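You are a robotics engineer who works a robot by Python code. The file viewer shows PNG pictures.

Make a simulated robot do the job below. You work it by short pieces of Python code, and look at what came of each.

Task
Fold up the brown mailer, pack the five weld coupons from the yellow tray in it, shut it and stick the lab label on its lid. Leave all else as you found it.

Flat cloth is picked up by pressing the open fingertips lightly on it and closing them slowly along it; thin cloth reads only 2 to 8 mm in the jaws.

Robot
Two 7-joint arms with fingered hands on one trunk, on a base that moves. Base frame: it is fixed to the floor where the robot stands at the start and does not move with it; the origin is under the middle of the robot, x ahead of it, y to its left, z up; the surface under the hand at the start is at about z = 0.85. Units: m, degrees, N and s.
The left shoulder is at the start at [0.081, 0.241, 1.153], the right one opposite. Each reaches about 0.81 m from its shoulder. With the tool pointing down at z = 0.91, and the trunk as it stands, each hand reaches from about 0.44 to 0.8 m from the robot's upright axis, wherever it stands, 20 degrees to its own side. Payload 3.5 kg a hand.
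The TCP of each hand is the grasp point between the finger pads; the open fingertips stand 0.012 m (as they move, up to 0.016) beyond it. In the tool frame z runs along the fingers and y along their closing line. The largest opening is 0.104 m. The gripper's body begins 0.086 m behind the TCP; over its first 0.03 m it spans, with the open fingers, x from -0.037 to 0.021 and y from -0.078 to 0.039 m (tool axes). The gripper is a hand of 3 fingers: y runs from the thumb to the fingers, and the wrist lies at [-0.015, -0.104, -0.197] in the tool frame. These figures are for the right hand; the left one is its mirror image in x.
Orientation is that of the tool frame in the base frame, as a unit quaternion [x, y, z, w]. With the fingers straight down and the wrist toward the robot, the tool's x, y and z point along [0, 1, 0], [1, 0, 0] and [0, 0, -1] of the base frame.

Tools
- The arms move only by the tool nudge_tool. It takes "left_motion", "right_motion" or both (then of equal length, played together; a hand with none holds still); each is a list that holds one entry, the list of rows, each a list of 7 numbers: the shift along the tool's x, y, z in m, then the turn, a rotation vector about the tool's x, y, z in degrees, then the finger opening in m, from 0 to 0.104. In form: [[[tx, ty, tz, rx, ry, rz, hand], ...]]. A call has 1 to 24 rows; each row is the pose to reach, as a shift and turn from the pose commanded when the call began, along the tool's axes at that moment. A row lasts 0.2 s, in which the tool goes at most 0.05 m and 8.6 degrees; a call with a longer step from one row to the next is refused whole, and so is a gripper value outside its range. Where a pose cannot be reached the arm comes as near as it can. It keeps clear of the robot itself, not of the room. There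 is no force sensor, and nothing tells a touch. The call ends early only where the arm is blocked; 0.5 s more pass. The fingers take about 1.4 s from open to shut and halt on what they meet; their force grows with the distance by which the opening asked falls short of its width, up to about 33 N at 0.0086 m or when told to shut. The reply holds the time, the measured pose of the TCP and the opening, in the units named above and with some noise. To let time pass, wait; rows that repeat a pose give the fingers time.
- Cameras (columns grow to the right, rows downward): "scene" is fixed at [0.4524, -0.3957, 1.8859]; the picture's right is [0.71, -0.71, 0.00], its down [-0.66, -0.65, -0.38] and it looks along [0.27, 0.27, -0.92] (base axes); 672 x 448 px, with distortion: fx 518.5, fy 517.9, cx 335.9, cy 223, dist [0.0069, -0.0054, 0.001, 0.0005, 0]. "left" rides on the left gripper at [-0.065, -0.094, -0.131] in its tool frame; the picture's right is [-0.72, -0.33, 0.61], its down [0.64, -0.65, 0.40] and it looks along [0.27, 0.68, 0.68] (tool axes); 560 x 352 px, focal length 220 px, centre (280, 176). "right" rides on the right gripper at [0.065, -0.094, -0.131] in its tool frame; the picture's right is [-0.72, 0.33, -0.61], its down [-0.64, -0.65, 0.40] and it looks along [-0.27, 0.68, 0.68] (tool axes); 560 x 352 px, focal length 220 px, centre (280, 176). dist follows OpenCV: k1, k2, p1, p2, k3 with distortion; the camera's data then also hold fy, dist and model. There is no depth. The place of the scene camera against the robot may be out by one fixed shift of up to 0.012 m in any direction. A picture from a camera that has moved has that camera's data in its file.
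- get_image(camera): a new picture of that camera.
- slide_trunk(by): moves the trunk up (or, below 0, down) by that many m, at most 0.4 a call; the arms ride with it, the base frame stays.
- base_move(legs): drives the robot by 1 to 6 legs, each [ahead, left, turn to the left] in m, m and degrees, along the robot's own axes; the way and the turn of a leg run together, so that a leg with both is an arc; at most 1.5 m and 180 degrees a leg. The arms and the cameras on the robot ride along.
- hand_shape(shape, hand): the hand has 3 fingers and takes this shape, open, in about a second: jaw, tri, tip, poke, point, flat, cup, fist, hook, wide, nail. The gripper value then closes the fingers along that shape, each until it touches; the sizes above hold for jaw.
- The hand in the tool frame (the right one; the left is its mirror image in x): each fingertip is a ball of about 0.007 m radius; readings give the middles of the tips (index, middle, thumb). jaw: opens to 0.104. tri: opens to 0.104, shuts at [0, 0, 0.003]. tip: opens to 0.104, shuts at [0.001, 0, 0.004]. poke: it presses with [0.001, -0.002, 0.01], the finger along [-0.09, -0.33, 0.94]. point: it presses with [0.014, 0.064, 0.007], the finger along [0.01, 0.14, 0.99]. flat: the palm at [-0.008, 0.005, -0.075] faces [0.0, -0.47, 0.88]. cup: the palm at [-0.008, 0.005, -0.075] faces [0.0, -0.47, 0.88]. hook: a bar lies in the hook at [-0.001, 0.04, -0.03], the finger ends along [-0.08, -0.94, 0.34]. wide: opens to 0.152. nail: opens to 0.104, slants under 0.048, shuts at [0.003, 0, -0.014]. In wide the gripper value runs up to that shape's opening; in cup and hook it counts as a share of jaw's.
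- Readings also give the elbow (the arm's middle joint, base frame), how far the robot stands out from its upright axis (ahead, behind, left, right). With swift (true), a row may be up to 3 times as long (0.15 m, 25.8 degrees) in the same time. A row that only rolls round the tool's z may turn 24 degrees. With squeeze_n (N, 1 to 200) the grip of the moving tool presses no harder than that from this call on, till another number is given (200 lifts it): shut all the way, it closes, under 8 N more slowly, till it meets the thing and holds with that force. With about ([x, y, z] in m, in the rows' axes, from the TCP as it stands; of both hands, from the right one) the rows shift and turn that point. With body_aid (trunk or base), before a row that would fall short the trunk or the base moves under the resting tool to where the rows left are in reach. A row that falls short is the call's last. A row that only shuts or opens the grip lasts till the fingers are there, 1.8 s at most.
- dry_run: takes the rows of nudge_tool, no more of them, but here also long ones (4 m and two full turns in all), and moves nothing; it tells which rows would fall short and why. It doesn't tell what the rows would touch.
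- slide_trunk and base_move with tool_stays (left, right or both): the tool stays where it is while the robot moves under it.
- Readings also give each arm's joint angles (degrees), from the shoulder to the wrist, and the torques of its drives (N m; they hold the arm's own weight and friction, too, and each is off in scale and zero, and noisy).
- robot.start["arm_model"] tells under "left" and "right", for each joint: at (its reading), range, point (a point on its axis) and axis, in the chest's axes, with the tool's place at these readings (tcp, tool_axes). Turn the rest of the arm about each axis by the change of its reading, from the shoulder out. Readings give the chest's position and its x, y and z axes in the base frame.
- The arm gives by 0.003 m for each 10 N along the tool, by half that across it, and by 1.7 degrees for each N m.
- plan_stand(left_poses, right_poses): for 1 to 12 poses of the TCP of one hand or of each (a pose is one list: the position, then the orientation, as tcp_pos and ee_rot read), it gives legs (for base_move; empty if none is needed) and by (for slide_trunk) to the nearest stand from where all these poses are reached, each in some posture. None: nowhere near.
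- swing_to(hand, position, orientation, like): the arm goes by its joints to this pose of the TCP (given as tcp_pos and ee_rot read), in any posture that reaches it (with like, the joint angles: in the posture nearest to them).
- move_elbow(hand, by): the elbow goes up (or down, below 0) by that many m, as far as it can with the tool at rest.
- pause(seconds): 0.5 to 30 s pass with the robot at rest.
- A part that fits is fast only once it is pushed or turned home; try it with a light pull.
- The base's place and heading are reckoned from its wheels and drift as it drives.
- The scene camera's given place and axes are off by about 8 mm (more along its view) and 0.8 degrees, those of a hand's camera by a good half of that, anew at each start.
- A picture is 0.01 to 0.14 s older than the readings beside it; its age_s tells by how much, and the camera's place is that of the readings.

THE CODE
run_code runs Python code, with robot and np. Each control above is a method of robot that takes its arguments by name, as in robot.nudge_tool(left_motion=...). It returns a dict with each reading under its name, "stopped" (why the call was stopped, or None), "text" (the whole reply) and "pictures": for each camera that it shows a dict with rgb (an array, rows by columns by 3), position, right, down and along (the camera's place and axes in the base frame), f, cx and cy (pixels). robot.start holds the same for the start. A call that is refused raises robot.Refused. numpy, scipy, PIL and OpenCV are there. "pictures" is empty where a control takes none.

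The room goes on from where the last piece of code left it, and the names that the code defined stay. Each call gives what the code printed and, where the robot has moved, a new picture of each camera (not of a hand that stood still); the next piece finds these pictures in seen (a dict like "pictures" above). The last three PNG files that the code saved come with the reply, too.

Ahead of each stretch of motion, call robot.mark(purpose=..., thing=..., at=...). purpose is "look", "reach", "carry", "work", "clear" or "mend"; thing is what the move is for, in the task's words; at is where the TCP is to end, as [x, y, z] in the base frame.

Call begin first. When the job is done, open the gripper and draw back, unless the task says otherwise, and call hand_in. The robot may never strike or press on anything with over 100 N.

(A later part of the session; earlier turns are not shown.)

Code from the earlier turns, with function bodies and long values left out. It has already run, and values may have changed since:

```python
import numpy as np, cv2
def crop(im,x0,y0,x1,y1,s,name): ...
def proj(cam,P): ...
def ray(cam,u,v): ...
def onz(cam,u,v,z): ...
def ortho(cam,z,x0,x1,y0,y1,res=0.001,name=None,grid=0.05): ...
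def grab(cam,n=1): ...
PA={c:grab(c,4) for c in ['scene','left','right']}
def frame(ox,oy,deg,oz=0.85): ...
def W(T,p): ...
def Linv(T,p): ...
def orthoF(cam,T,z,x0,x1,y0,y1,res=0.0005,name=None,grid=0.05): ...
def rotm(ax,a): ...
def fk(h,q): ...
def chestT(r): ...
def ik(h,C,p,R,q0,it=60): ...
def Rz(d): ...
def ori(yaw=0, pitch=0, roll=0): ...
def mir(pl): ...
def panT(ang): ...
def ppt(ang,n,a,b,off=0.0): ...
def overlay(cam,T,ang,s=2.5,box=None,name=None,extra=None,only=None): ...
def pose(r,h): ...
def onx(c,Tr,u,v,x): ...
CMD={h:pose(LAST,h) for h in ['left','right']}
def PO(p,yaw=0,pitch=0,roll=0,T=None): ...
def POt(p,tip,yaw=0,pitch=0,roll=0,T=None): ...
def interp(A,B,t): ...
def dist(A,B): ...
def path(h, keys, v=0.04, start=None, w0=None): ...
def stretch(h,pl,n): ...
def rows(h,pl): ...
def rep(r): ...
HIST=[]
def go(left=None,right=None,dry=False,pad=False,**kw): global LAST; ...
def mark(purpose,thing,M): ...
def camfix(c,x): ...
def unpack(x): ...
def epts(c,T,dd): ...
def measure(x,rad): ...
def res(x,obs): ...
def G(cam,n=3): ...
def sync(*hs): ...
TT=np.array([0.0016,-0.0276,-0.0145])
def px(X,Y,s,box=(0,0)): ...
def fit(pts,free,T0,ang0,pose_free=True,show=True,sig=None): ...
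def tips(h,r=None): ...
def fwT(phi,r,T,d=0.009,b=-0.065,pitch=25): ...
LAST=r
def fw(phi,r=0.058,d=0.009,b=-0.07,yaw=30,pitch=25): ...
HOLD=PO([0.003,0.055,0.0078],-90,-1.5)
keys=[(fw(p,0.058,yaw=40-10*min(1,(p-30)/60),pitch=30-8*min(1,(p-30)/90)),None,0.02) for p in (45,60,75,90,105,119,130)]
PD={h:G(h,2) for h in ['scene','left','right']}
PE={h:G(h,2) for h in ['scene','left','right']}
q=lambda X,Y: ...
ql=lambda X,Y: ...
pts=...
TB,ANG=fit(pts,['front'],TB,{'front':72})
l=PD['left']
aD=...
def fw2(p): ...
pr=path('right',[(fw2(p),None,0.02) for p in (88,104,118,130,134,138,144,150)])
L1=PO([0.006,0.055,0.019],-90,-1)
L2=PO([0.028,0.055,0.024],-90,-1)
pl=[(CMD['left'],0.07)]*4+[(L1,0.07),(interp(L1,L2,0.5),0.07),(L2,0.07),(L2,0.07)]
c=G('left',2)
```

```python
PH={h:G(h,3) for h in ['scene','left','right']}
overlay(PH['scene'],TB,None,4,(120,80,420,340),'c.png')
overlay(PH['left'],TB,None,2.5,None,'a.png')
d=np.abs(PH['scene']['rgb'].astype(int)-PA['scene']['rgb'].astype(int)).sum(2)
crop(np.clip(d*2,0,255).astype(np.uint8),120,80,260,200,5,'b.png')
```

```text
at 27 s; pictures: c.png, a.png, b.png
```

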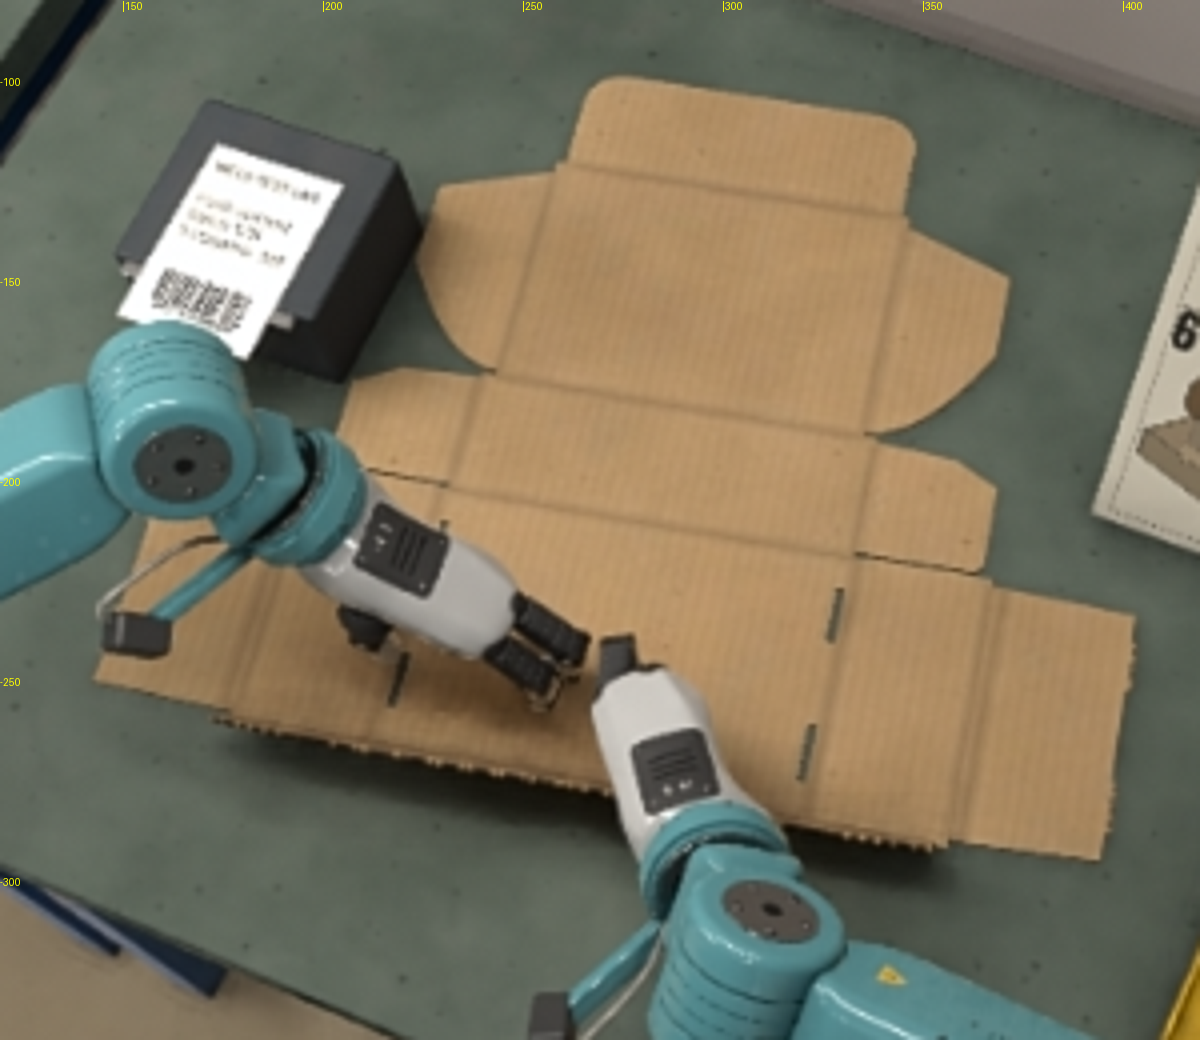

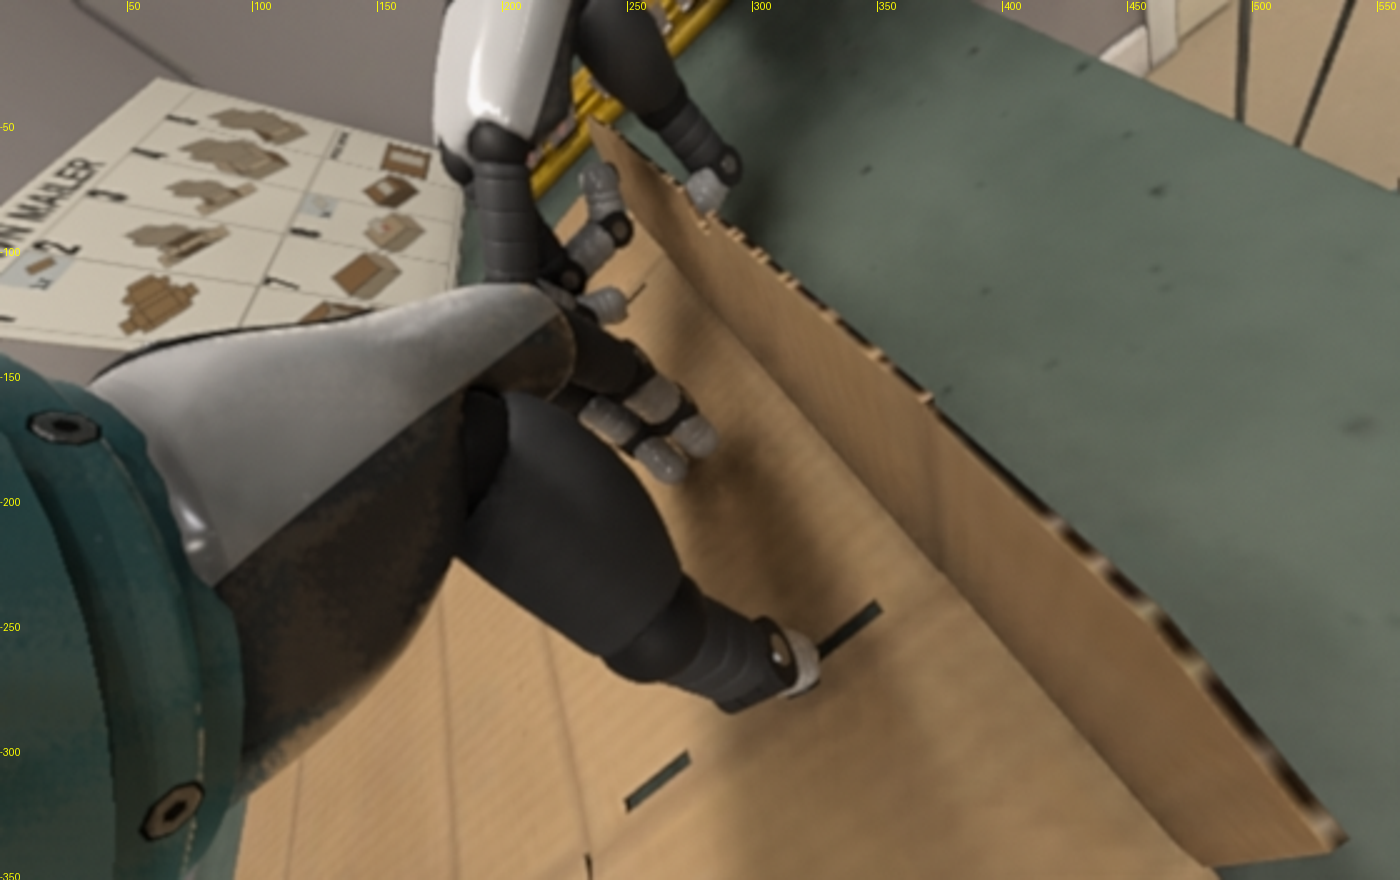

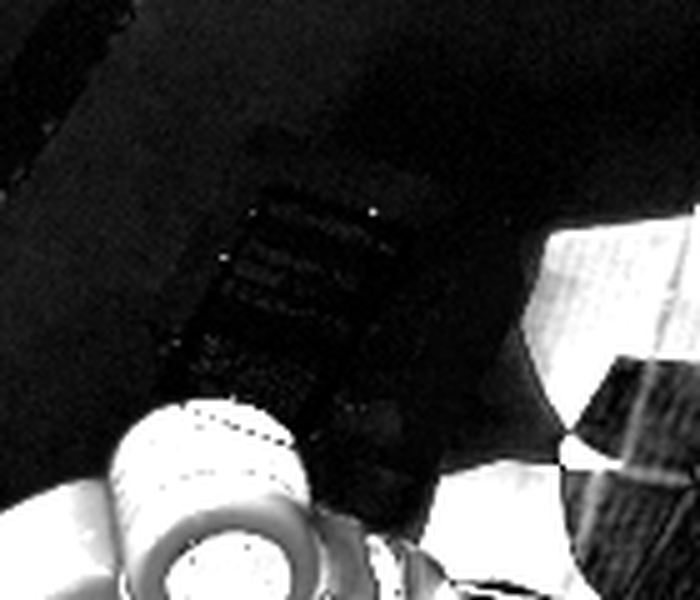

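```python
c=PH['scene']; q=lambda X,Y:px(X,Y,4,(120,80)); l=PH['left']; ql=lambda X,Y:px(X,Y,2.5)
pts=[(c,'inR',0.0685,-0.266,q(1135,616)),(c,'inR',-0.0685,-0.266,q(1099,859)),(c,'inL',-0.0685,0.266,q(95,679)),(c,'duR',0.262,-0.169,q(1010,278)),(c,'duL',0.262,0.169,q(440,187)),(c,'lid',0.291,0.105,q(557,164)),
 (c,'base',0.039,-0.1095,q(835,615)),(c,'base',-0.039,-0.1095,q(807,752)),
 (l,'base',0.039,0.1095,ql(657,781)),
 (l,'front',-0.147,0.112,ql(927,396)),(l,'feL',-0.129,0.1825,ql(1340,843)),(l,'feL',-0.142,0.156,ql(1160,617)),(c,'feL',-0.129,0.1825,q(213,718))]
TBprev=TB.copy()
TB,ANG=fit(pts,['front'],TB@frame(0.06,-0.02,6,0),{'front':72})
print(np.round(np.linalg.inv(TBprev)@TB,3))
print('thumb vs wall',np.round(Linv(panT(ANG)['front'],tips('right')[2]),4)); print(np.round(tips('right'),4)); print(np.round(tips('left'),4))
overlay(PH['left'],TB,ANG,2,None,'a.png');overlay(PH['right'],TB,ANG,2,None,'b.png')
```

```text
shift [ 5.4  4.  -2.9] {'front': np.float64(69.2)} res [[-0.6, -0.1], [-0.4, 0.3], [0.5, 0.2], [-0.0, 0.5], [-0.1, 0.1], [0.3, -0.1], [0.1, 0.2], [0.1, 0.0], [0.7, 1.1], [2.8, 1.3], [-0.0, 0.3], [-1.8, -2.2], [-1.4, 0.5]]
[[ 0.998 -0.055  0.     0.065]
 [ 0.055  0.998  0.    -0.015]
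 [ 0.     0.     1.     0.   ]
 [ 0.     0.     0.     1.   ]]
thumb vs wall [-0.1191 -0.0472 -0.006 ]
[[-0.0483 -0.0243  0.0533]
 [-0.0778 -0.0495  0.0768]
 [-0.0968 -0.0472  0.0408]]
[[-0.0418  0.0324  0.0198]
 [-0.0238  0.0306  0.0205]
 [-0.0308  0.1169  0.0226]]
at 27 s; pictures: a.png, b.png
```

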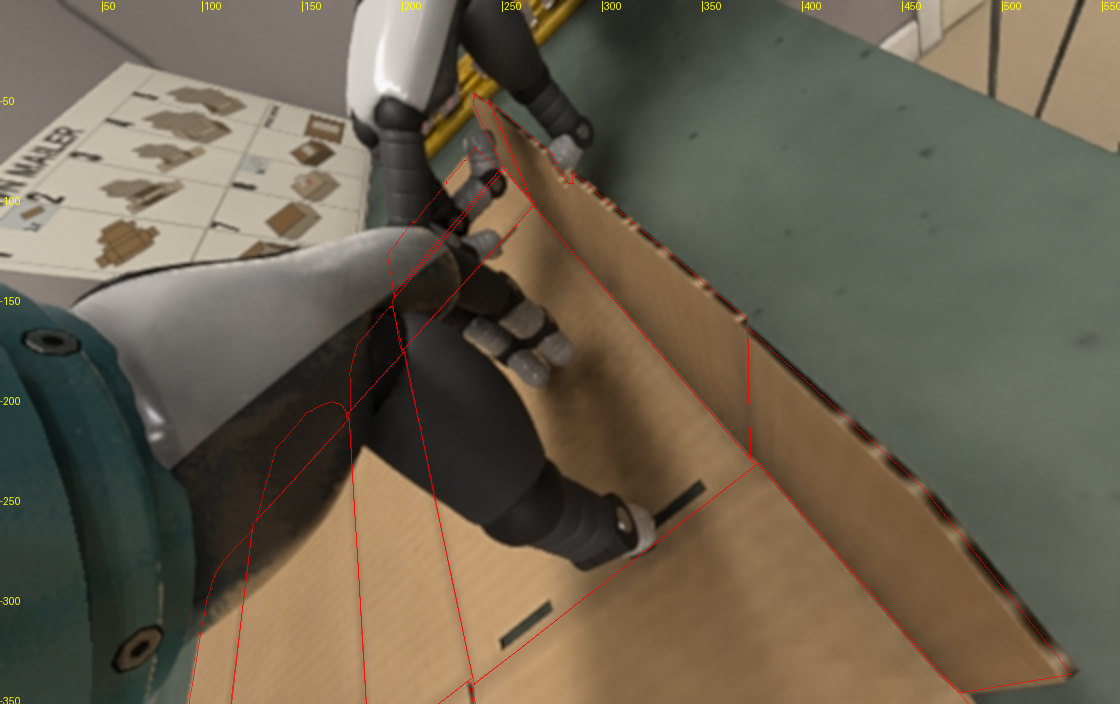

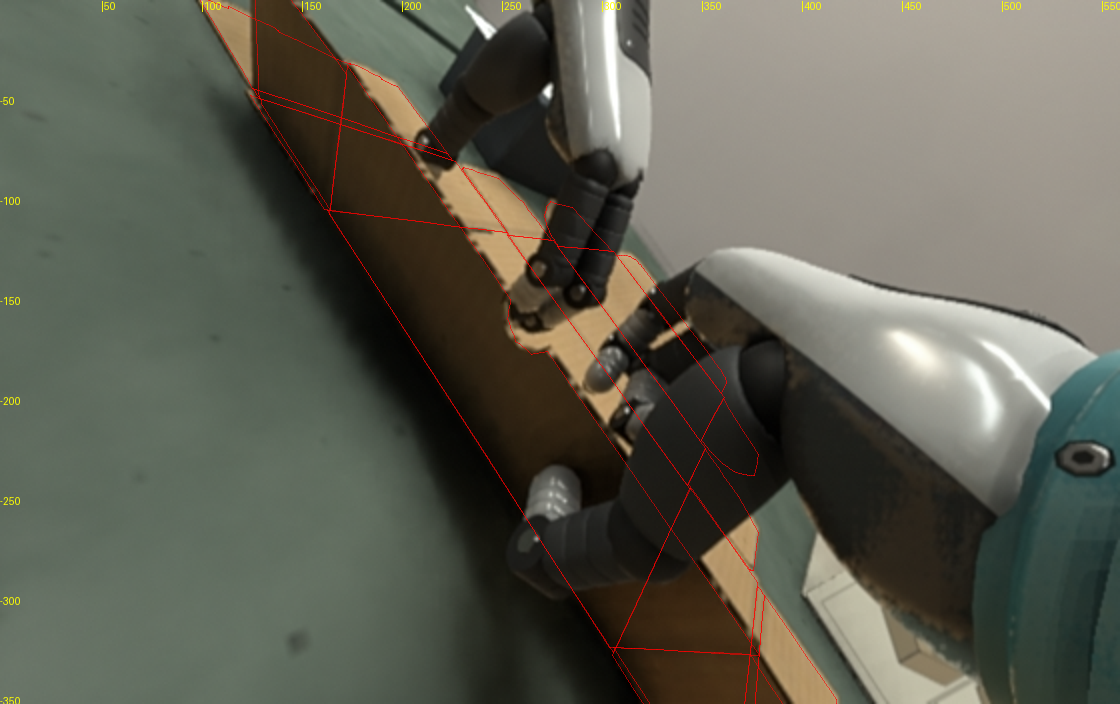

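```python
T2=TB@frame(-0.070,0.004,-3,0)
def shiftB(M,d,T=None):
    T=TB if T is None else T; N=M.copy(); N[:3,3]+=T[:3,:3]@np.array(d,float); return N
def carry(M,Ta,Tb): return Tb@np.linalg.inv(Ta)@M
L0=POt([-0.0735,0.04,0.02],[-0.0065,0.0417,0.0044],-90)
R0=shiftB(CMD['right'],[-0.039,-0.014,0.0])
pl=path('left',[(L0,None,0.017)]); pr=path('right',[(R0,None,0.021)]); print(len(pl),len(pr))
for t in (0.15,0.4,0.65,0.87,1.0):
    Ti=interp(TB,T2,t); pl.append((carry(L0,TB,Ti),0.07)); pr.append((carry(R0,TB,Ti),0.04))
L3=PO([0.024,0.055,0.024],-90,-1,T=T2)
pl+=[pl[-1]]+path('left',[(L3,None,0.03)],start=pl[-1][0])
R3=shiftB(pr[-1][0],[0.022,0,0.008],T2); pr+=[pr[-1]]+path('right',[(R3,None,0.012)],start=pr[-1][0])
mark('mend','brown mailer',L3)
r=go(pl,pr,pad=True)
PI={h:G(h,3) for h in ['scene','left','right']}
overlay(PI['scene'],T2,ANG,4,(110,100,410,380),'c.png'); overlay(PI['left'],T2,ANG,2.5,None,'a.png')
```

```text
3 2
t 30.3 stopped None
  left box [-0.0439  0.0579  0.0243] err mm [-0.8  0.2  0.3] deg 0.2 w 0.0698 jaw q [58.9, 24.6, -60.5, 88.7, 77.6, -70.2, -39.4]
     tips [[-0.0065, 0.0417, 0.0044], [0.0115, 0.0424, 0.0036], [-0.0004, -0.0433, 0.0026]] tq [11.67, -0.43, 5.77, 3.22, 0.28, 0.46, 0.04] elbow [-0.199  0.372  0.198]
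  right box [-0.1581 -0.0412  0.0413] err mm [ 0.4 -0.9 -0. ] deg 0.2 w 0.0405 nail q [47.1, 44.5, -83.2, 141.1, -2.4, -74.8, 67.1]
     tips [[0.0006, 0.0265, -0.0136], [-0.0084, -0.0034, -0.0464], [0.0007, -0.0279, -0.0152]] tq [8.37, 1.79, 4.08, 5.61, -0.73, 0.53, 0.28] elbow [-0.324 -0.393  0.183]
  TEXT: ["left joints allow a turn about the tool's z of: [130.0, -120.0]", "right joints allow a turn about the tool's z of: [30.0, -70.0]"]
at 30 s; pictures: scene, right, left, c.png, a.png
```

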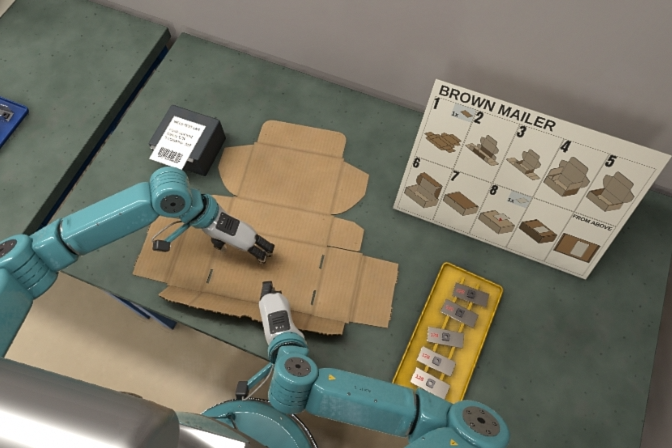

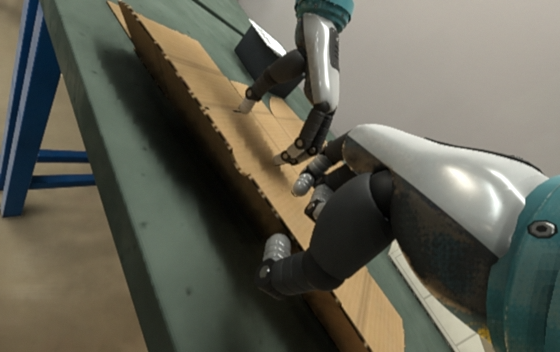

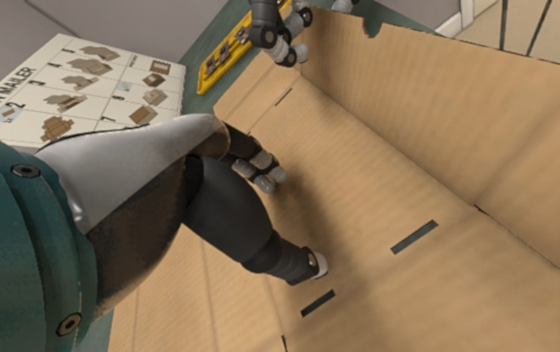

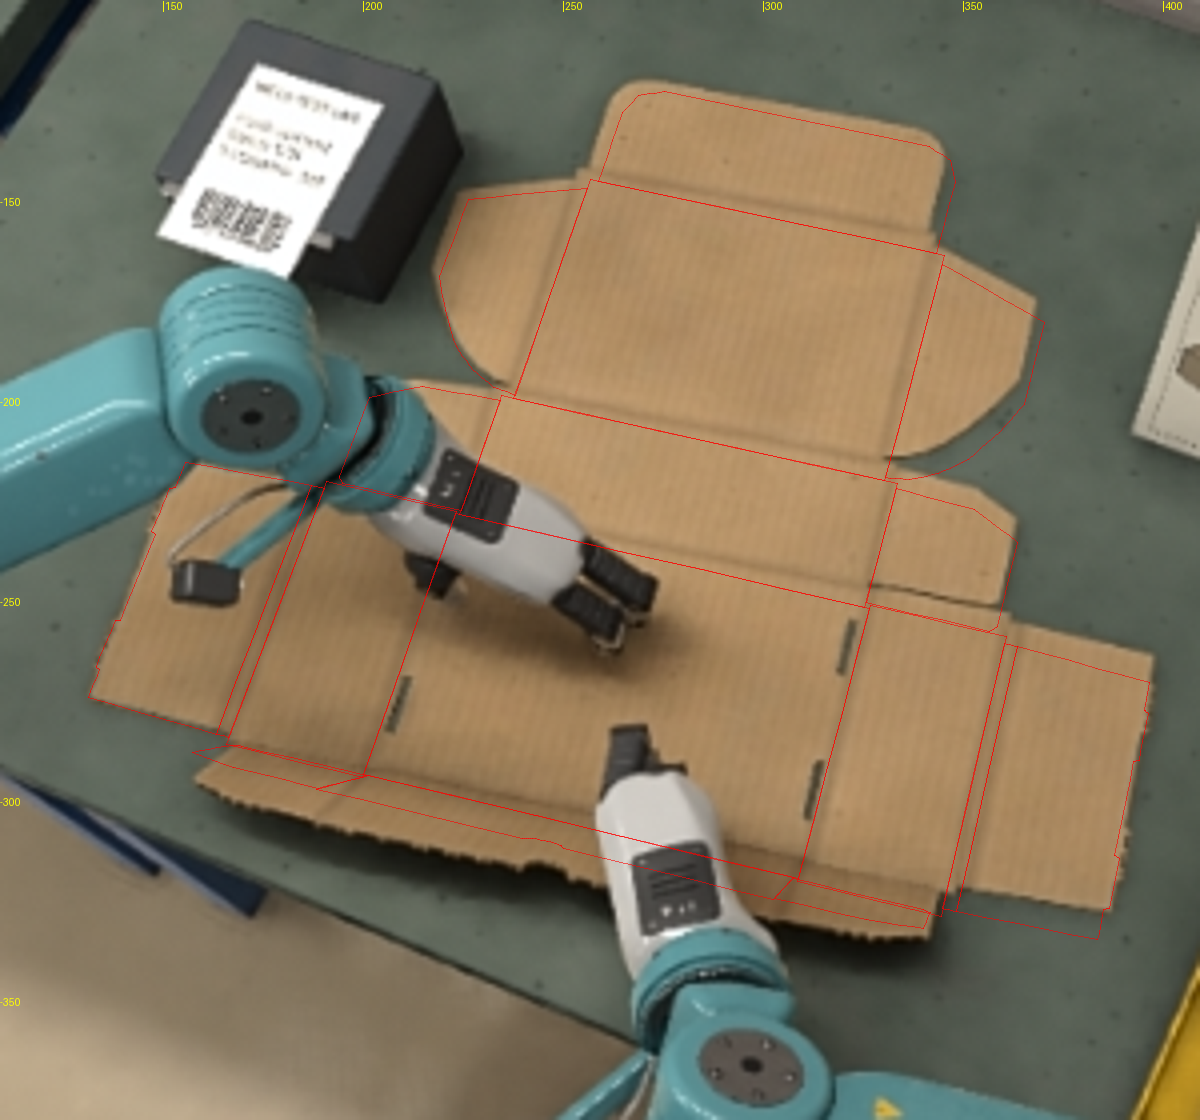

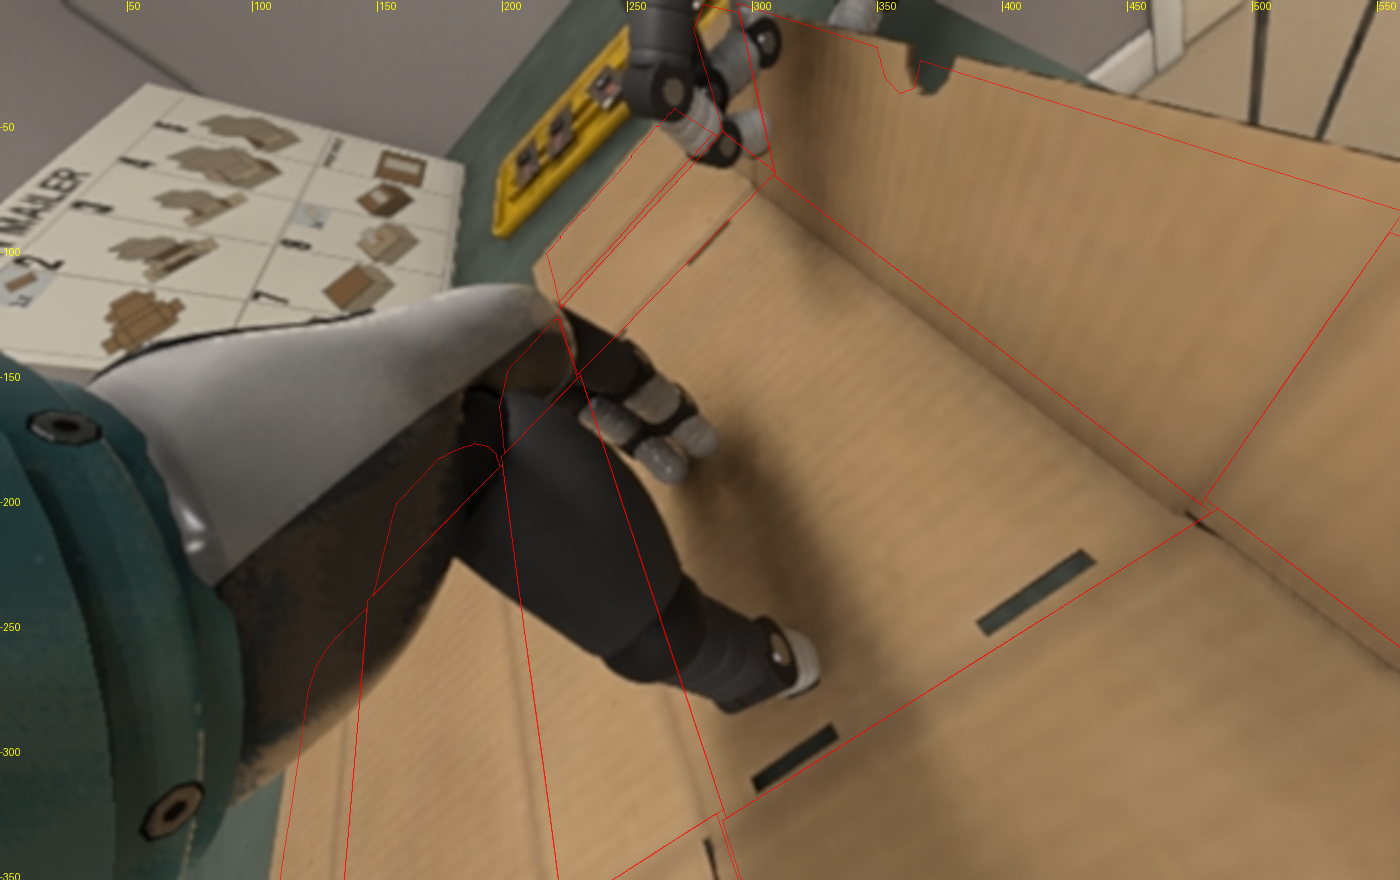

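```python
c=PI['scene']; q=lambda X,Y:px(X,Y,4,(110,100)); l=PI['left']; ql=lambda X,Y:px(X,Y,2.5)
pts=[(c,'inR',0.0685,-0.266,q(1154,655)),(c,'inR',-0.0685,-0.266,q(1110,910)),(c,'inL',-0.0685,0.266,q(89,697)),(c,'duR',0.262,-0.169,q(1037,298)),(c,'duL',0.262,0.169,q(458,190)),(c,'lid',0.291,0.105,q(579,169)),
 (c,'base',0.039,-0.1095,q(847,647)),(c,'base',-0.039,-0.1095,q(814,790)),(c,'base',-0.039,0.1095,q(398,704)),
 (l,'base',0.039,0.1095,ql(794,758)),(l,'base',-0.039,0.1095,ql(1036,592)),
 (l,'front',-0.147,0.01,ql(957,57)),(l,'front',-0.147,-0.01,ql(908,44)),(c,'feL',-0.129,0.1825,q(195,779)),(c,'feR',-0.129,-0.1825,q(930,938))]
TB,ANG=fit(pts,['front'],T2,{'front':55})
print('thumb vs wall',np.round(Linv(panT(ANG)['front'],tips('right')),4)); print(np.round(tips('right'),4)); print(np.round(tips('left'),4))
```

```text
shift [7.8 0.2 1.6] {'front': np.float64(53.4)} res [[-0.7, -0.1], [-0.7, 0.1], [0.7, 0.2], [-0.2, 0.7], [-0.0, 0.6], [-0.0, 0.2], [-0.1, 0.2], [-0.1, 0.0], [0.5, 0.1], [2.0, -1.3], [-0.5, -0.1], [-0.1, 0.8], [0.8, 1.5], [-0.1, -0.2], [-0.3, -1.1]]
thumb vs wall [[-0.1231 -0.0375  0.0361]
 [-0.1601 -0.0616  0.0259]
 [-0.1411 -0.0598 -0.0101]]
[[-0.0753 -0.0375  0.0615]
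 [-0.1055 -0.0616  0.085 ]
 [-0.1231 -0.0598  0.0484]]
[[0.0092 0.0131 0.0192]
 [0.0272 0.0119 0.02  ]
 [0.0178 0.0978 0.0224]]
at 30 s; pictures: none, as the robot has not moved
```

```python
HOLD=PO([0.024,0.055,0.0075],-90,-1)
mark('reach','brown mailer',HOLD)
r=go(path('left',[(PO([0.024,0.055,0.017],-90,-1),None,0.015),(HOLD,None,0.006)]),path('right',[(fw2(52),None,0.008)]))
mark('work','brown mailer front wall',fw2(176))
r=go(None,path('right',[(fw2(p),None,0.025) for p in (68,86,104,122,138,152,164,172,176)]))
PD={h:G(h,2) for h in ['left']}; print(np.round(tips('right'),4))
r=robot.pause(seconds=4); print(r['right_fingertips'],r['right_joint torques'],r['right_tcp_pos'],LAST['right_tcp_pos'])
overlay(PD['left'],TB,{'front':175},2,None,'a.png')
```

```text
t 31.3 stopped None
  left box [0.0238 0.053  0.013 ] err mm [-0.2 -2.   5.5] deg 0.9 w 0.0691 jaw q [57.8, 24.2, -60.3, 86.5, 77.1, -68.0, -40.7]
     tips [[-0.0066, 0.0405, 0.0037], [0.0107, 0.0402, 0.0028], [-0.0004, -0.0433, 0.0026]] tq [8.28, 1.05, 3.06, 1.32, -0.54, 0.02, -0.12] elbow [-0.149  0.365  0.191]
  right box [-0.0891 -0.0536  0.0377] err mm [-0.   0.3 -1.2] deg 0.0 w 0.0406 nail q [43.8, 51.2, -83.9, 139.8, -12.1, -60.2, 68.7]
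     tips [[0.0006, 0.0265, -0.0136], [-0.0084, -0.0034, -0.0464], [0.0007, -0.0279, -0.0152]] tq [8.35, 2.25, 3.93, 5.84, -0.71, 0.54, 0.23] elbow [-0.279 -0.429  0.195]
  TEXT: ["left joints allow a turn about the tool's z of: [90.0, -130.0]", "right joints allow a turn about the tool's z of: [40.0, -80.0]"]
t 34.2 stopped stopped in row 9 (right hand): the arm was blocked; the commanded pose is now the measured one
  left box [0.0261 0.0529 0.0131] err mm [ 2.1 -2.1  5.6] deg 1.4 w 0.0704 jaw q [57.6, 24.3, -60.1, 86.5, 77.1, -67.7, -40.7]
     tips [[-0.0054, 0.0423, 0.0041], [0.0097, 0.0424, 0.0044], [-0.0004, -0.0433, 0.0026]] tq [11.18, 0.11, 5.03, 2.3, -0.07, -0.03, -0.02] elbow [-0.15   0.365  0.194]
  right box [ 0.0044 -0.0515  0.0344] err mm [-5.6  2.8 26. ] deg 0.6 w 0.0405 nail q [61.9, 43.3, -83.3, 121.5, 18.9, -55.4, 58.3]
     tips [[0.0006, 0.0265, -0.0136], [-0.0084, -0.0034, -0.0464], [0.0003, -0.0268, -0.015]] tq [10.86, 2.53, 4.63, 1.58, -0.6, -0.39, 0.09] elbow [-0.209 -0.401  0.226]
  TEXT: ["right joints allow a turn about the tool's z of: [70.0, -40.0]", 'stopped in row 9 (right hand): the arm was blocked; the commanded pose is now the measured one']
[[ 0.0238 -0.0395  0.0535]
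 [-0.003  -0.0658  0.0788]
 [-0.0212 -0.0662  0.0431]]
[[0.0006, 0.0265, -0.0136], [-0.0084, -0.0034, -0.0464], [0.0031, -0.0276, -0.0156]] [11.34, 1.03, 4.99, 2.67, -0.7, 0.57, 0.3] [0.6145, -0.1, 0.8872] [0.6149, -0.0969, 0.8857]
at 38 s; pictures: scene, right, left, a.png
```

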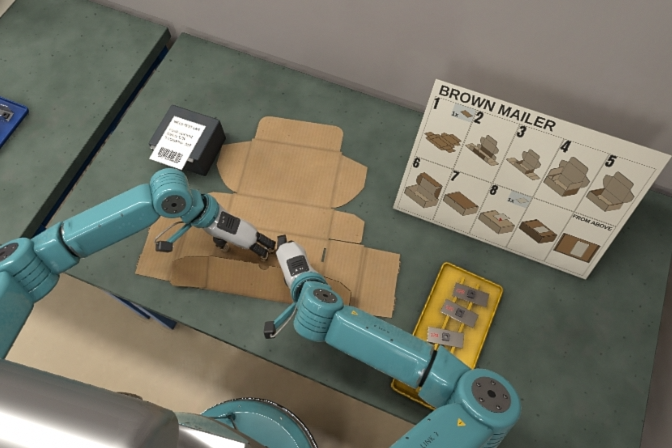

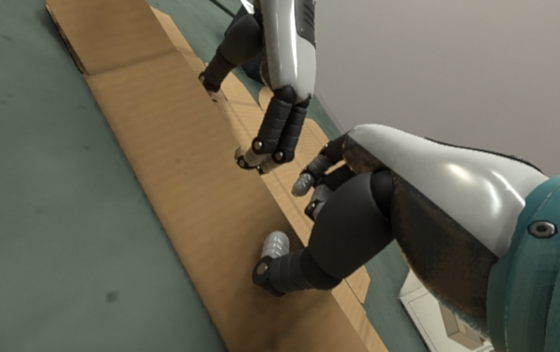

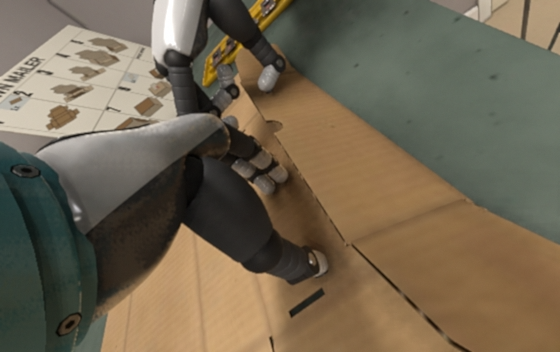

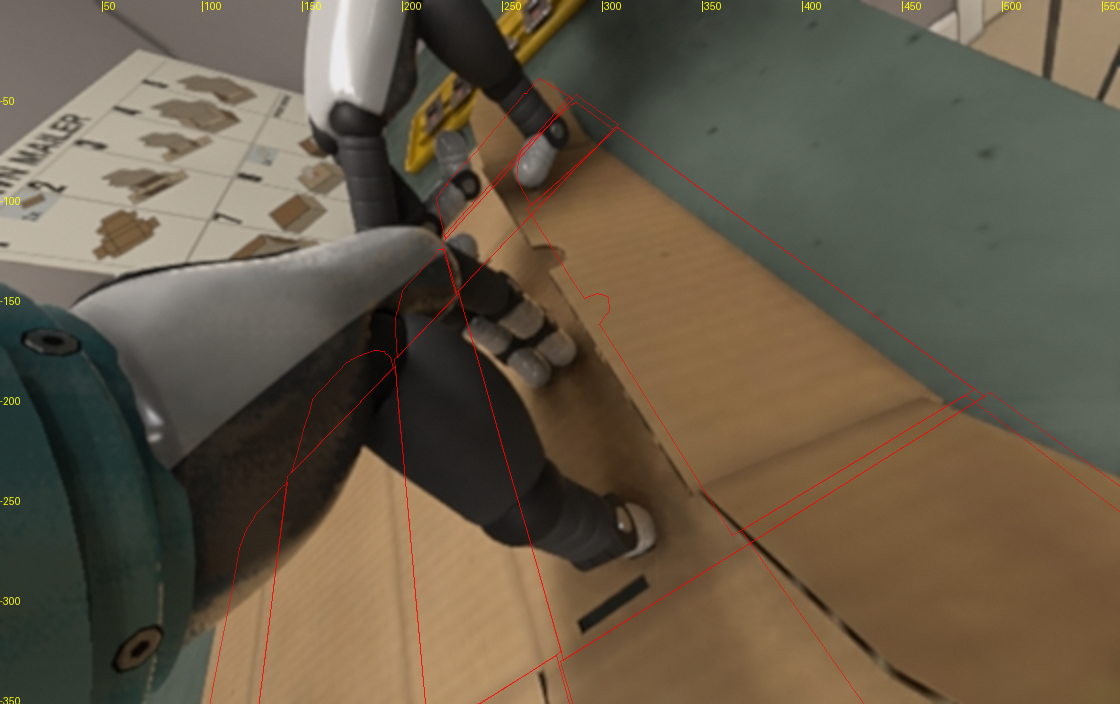

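```python
LAST=r; sync(); rep(r)
PJ={h:G(h,3) for h in ['scene','left','right']}
overlay(PJ['scene'],TB,None,4,(110,100,410,340),'c.png'); overlay(PJ['left'],TB,None,2.5,None,'a.png'); overlay(PJ['right'],TB,None,2.5,None,'b.png')
```

```text
t 38.4 stopped None
  left box [0.0261 0.0525 0.0133] err mm [0. 0. 0.] deg 0.0 w 0.0694 jaw q [57.6, 24.3, -60.1, 86.5, 77.1, -67.7, -40.7]
     tips [[-0.0054, 0.0423, 0.0041], [0.0103, 0.0427, 0.0049], [-0.0004, -0.0433, 0.0026]] tq [10.38, 0.91, 4.82, 2.32, -0.06, 0.15, -0.08] elbow [-0.148  0.367  0.191]
  right box [ 0.0023 -0.0539  0.0359] err mm [0. 0. 0.] deg 0.0 w 0.0408 nail q [61.9, 43.6, -83.2, 121.7, 19.1, -55.5, 58.2]
     tips [[0.0006, 0.0265, -0.0136], [-0.0084, -0.0034, -0.0464], [0.0031, -0.0276, -0.0156]] tq [11.34, 1.03, 4.99, 2.67, -0.7, 0.57, 0.3] elbow [-0.211 -0.402  0.23 ]
at 38 s; pictures: c.png, a.png, b.png
```

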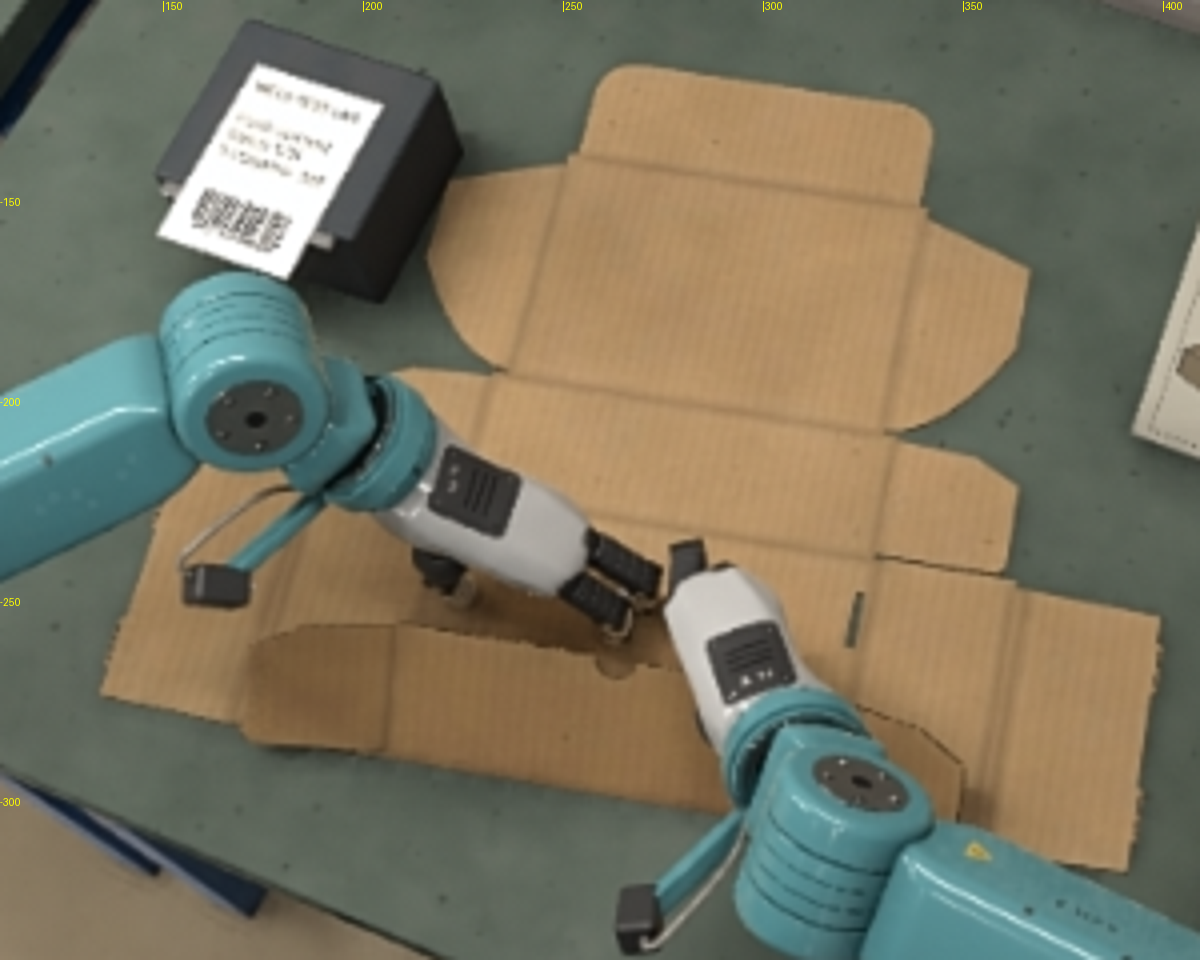

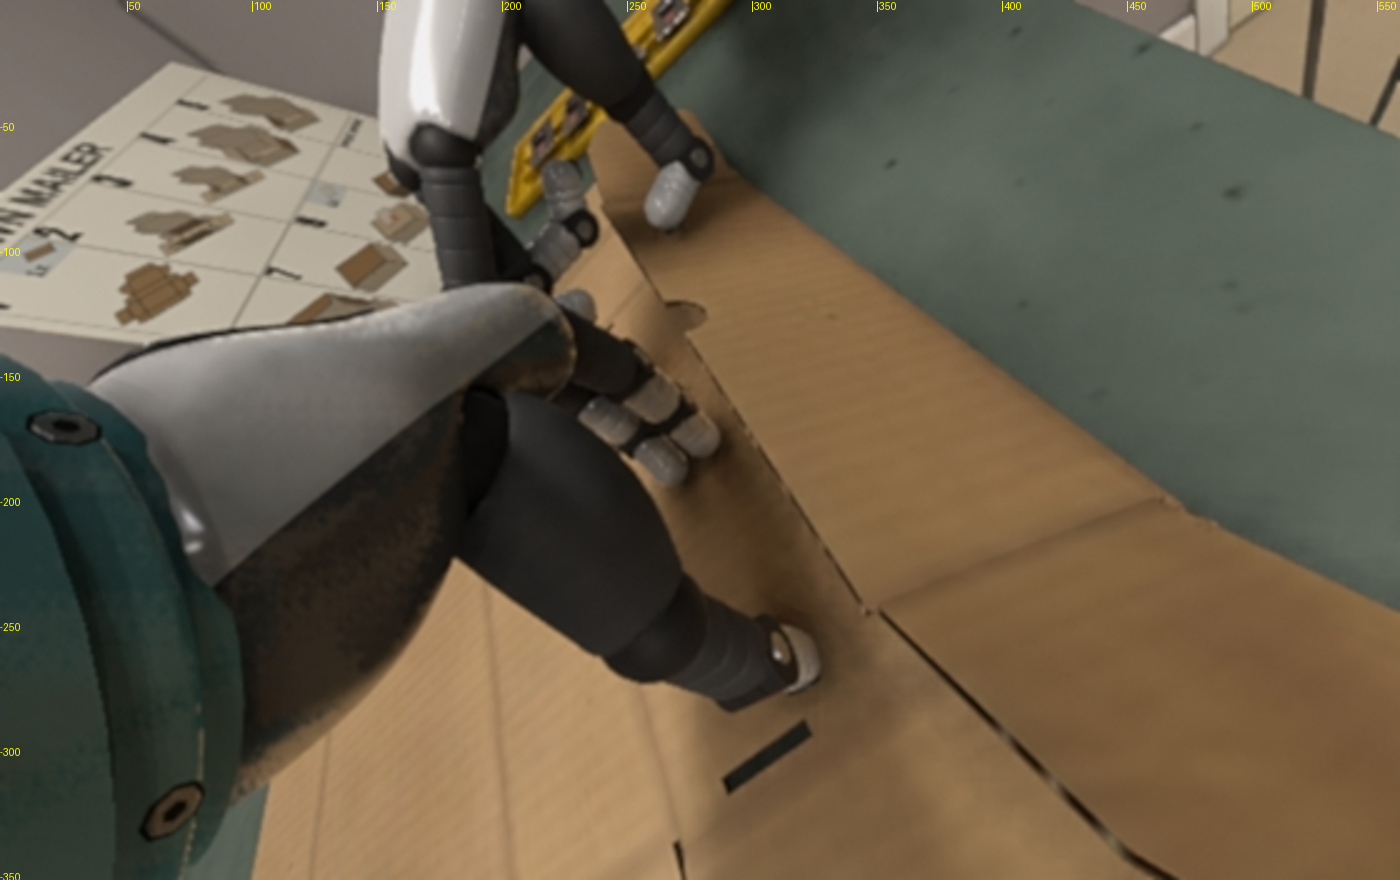

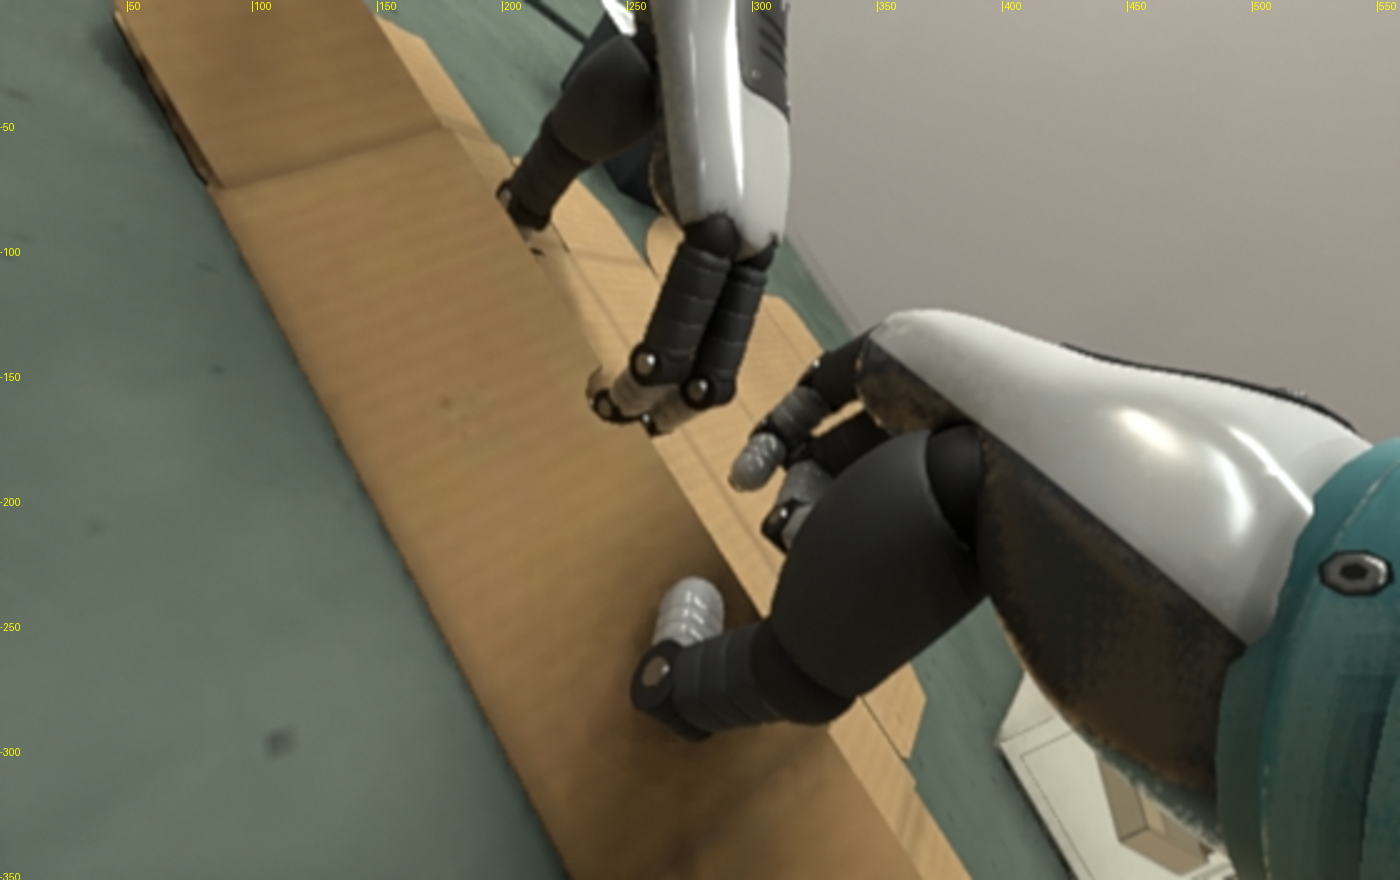

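```python
c=PJ['scene']; q=lambda X,Y:px(X,Y,4,(110,100)); l=PJ['left']; ql=lambda X,Y:px(X,Y,2.5); rr=PJ['right']
pts=[(c,'inR',0.0685,-0.266,q(1160,617)),(c,'inR',-0.0685,-0.266,q(1127,871)),(c,'inL',-0.0685,0.266,q(101,694)),(c,'duR',0.262,-0.169,q(1030,269)),(c,'duL',0.262,0.169,q(451,180)),(c,'lid',0.291,0.105,q(570,155)),
 (c,'base',0.039,-0.1095,q(855,619)),(l,'base',0.039,0.1095,ql(767,757)),
 (l,'front',-0.147,0.01,ql(688,337)),(l,'front',-0.147,0.112,ql(865,612)),(c,'front',-0.147,0.112,q(397,622)),(l,'feL',-0.142,0.156,ql(1128,856)),(c,'feL',-0.129,0.1825,q(250,646)),(c,'feR',-0.129,-0.1825,q(962,764))]
TB,ANG=fit(pts,['front','feL','feR'],TB,{'front':135})
print(np.round(tips('right'),4)); print(np.round(tips('left'),4)); print(np.round(Linv(panT(ANG)['front'],tips('right')),4))
```

```text
shift [12.4 -1.   1.8] {'front': np.float64(140.1), 'feL': np.float64(-15.1), 'feR': np.float64(-13.2)} res [[-1.2, 0.0], [-1.7, -0.1], [-0.0, -0.5], [-0.3, 0.6], [-0.5, -0.0], [-0.2, -0.1], [-0.6, 0.1], [1.0, 2.2], [-0.6, -0.9], [1.3, 0.0], [-0.2, -0.4], [-1.0, -0.4], [-0.4, -0.6], [0.5, 0.4]]
[[ 0.008  -0.0411  0.055 ]
 [-0.0196 -0.0665  0.0803]
 [-0.0399 -0.0644  0.045 ]]
[[0.0087 0.0109 0.0094]
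 [0.0244 0.01   0.0087]
 [0.0163 0.0963 0.0104]]
[[-0.1714 -0.0411  0.0125]
 [-0.1664 -0.0665 -0.0246]
 [-0.1282 -0.0644 -0.0105]]
at 38 s; pictures: none, as the robot has not moved
```

```python
L=shiftB(CMD['left'],[0,0,-0.003])
pr=path('right',[(fw2(p),None,0.03) for p in (136,118,96,74,54,46)])
mark('clear','brown mailer front wall',pr[-1][0])
r=go([(L,0.07)]*len(pr),pr)
PK={h:G(h,3) for h in ['scene','left','right']}
overlay(PK['left'],TB,{'front':60},2.5,None,'a.png'); overlay(PK['scene'],TB,{'front':60},4,(110,100,410,380),'c.png')
```

```text
t 40.0 stopped None
  left box [0.0153 0.0539 0.013 ] err mm [-0.1  0.9  2.7] deg 0.2 w 0.0697 jaw q [57.6, 24.1, -60.1, 86.2, 77.0, -67.5, -40.8]
     tips [[-0.0054, 0.0423, 0.0041], [0.0103, 0.0427, 0.0049], [-0.0004, -0.0433, 0.0026]] tq [9.14, 1.55, 3.21, 0.98, -0.66, -0.13, -0.13] elbow [-0.151  0.369  0.192]
  right box [-0.0929 -0.054   0.0309] err mm [ 0.1 -0.2 -3.3] deg 0.3 w 0.0408 nail q [44.0, 52.2, -83.4, 136.6, -11.5, -54.6, 68.3]
     tips [[0.0006, 0.0265, -0.0136], [-0.0084, -0.0034, -0.0464], [0.0024, -0.0273, -0.0154]] tq [7.79, 2.36, 3.92, 6.05, -0.55, 0.43, 0.24] elbow [-0.306 -0.425  0.199]
  TEXT: ["left joints allow a turn about the tool's z of: [90.0, -130.0]", "right joints allow a turn about the tool's z of: [100.0, -80.0]"]
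at 40 s; pictures: scene, right, a.png, c.png
```

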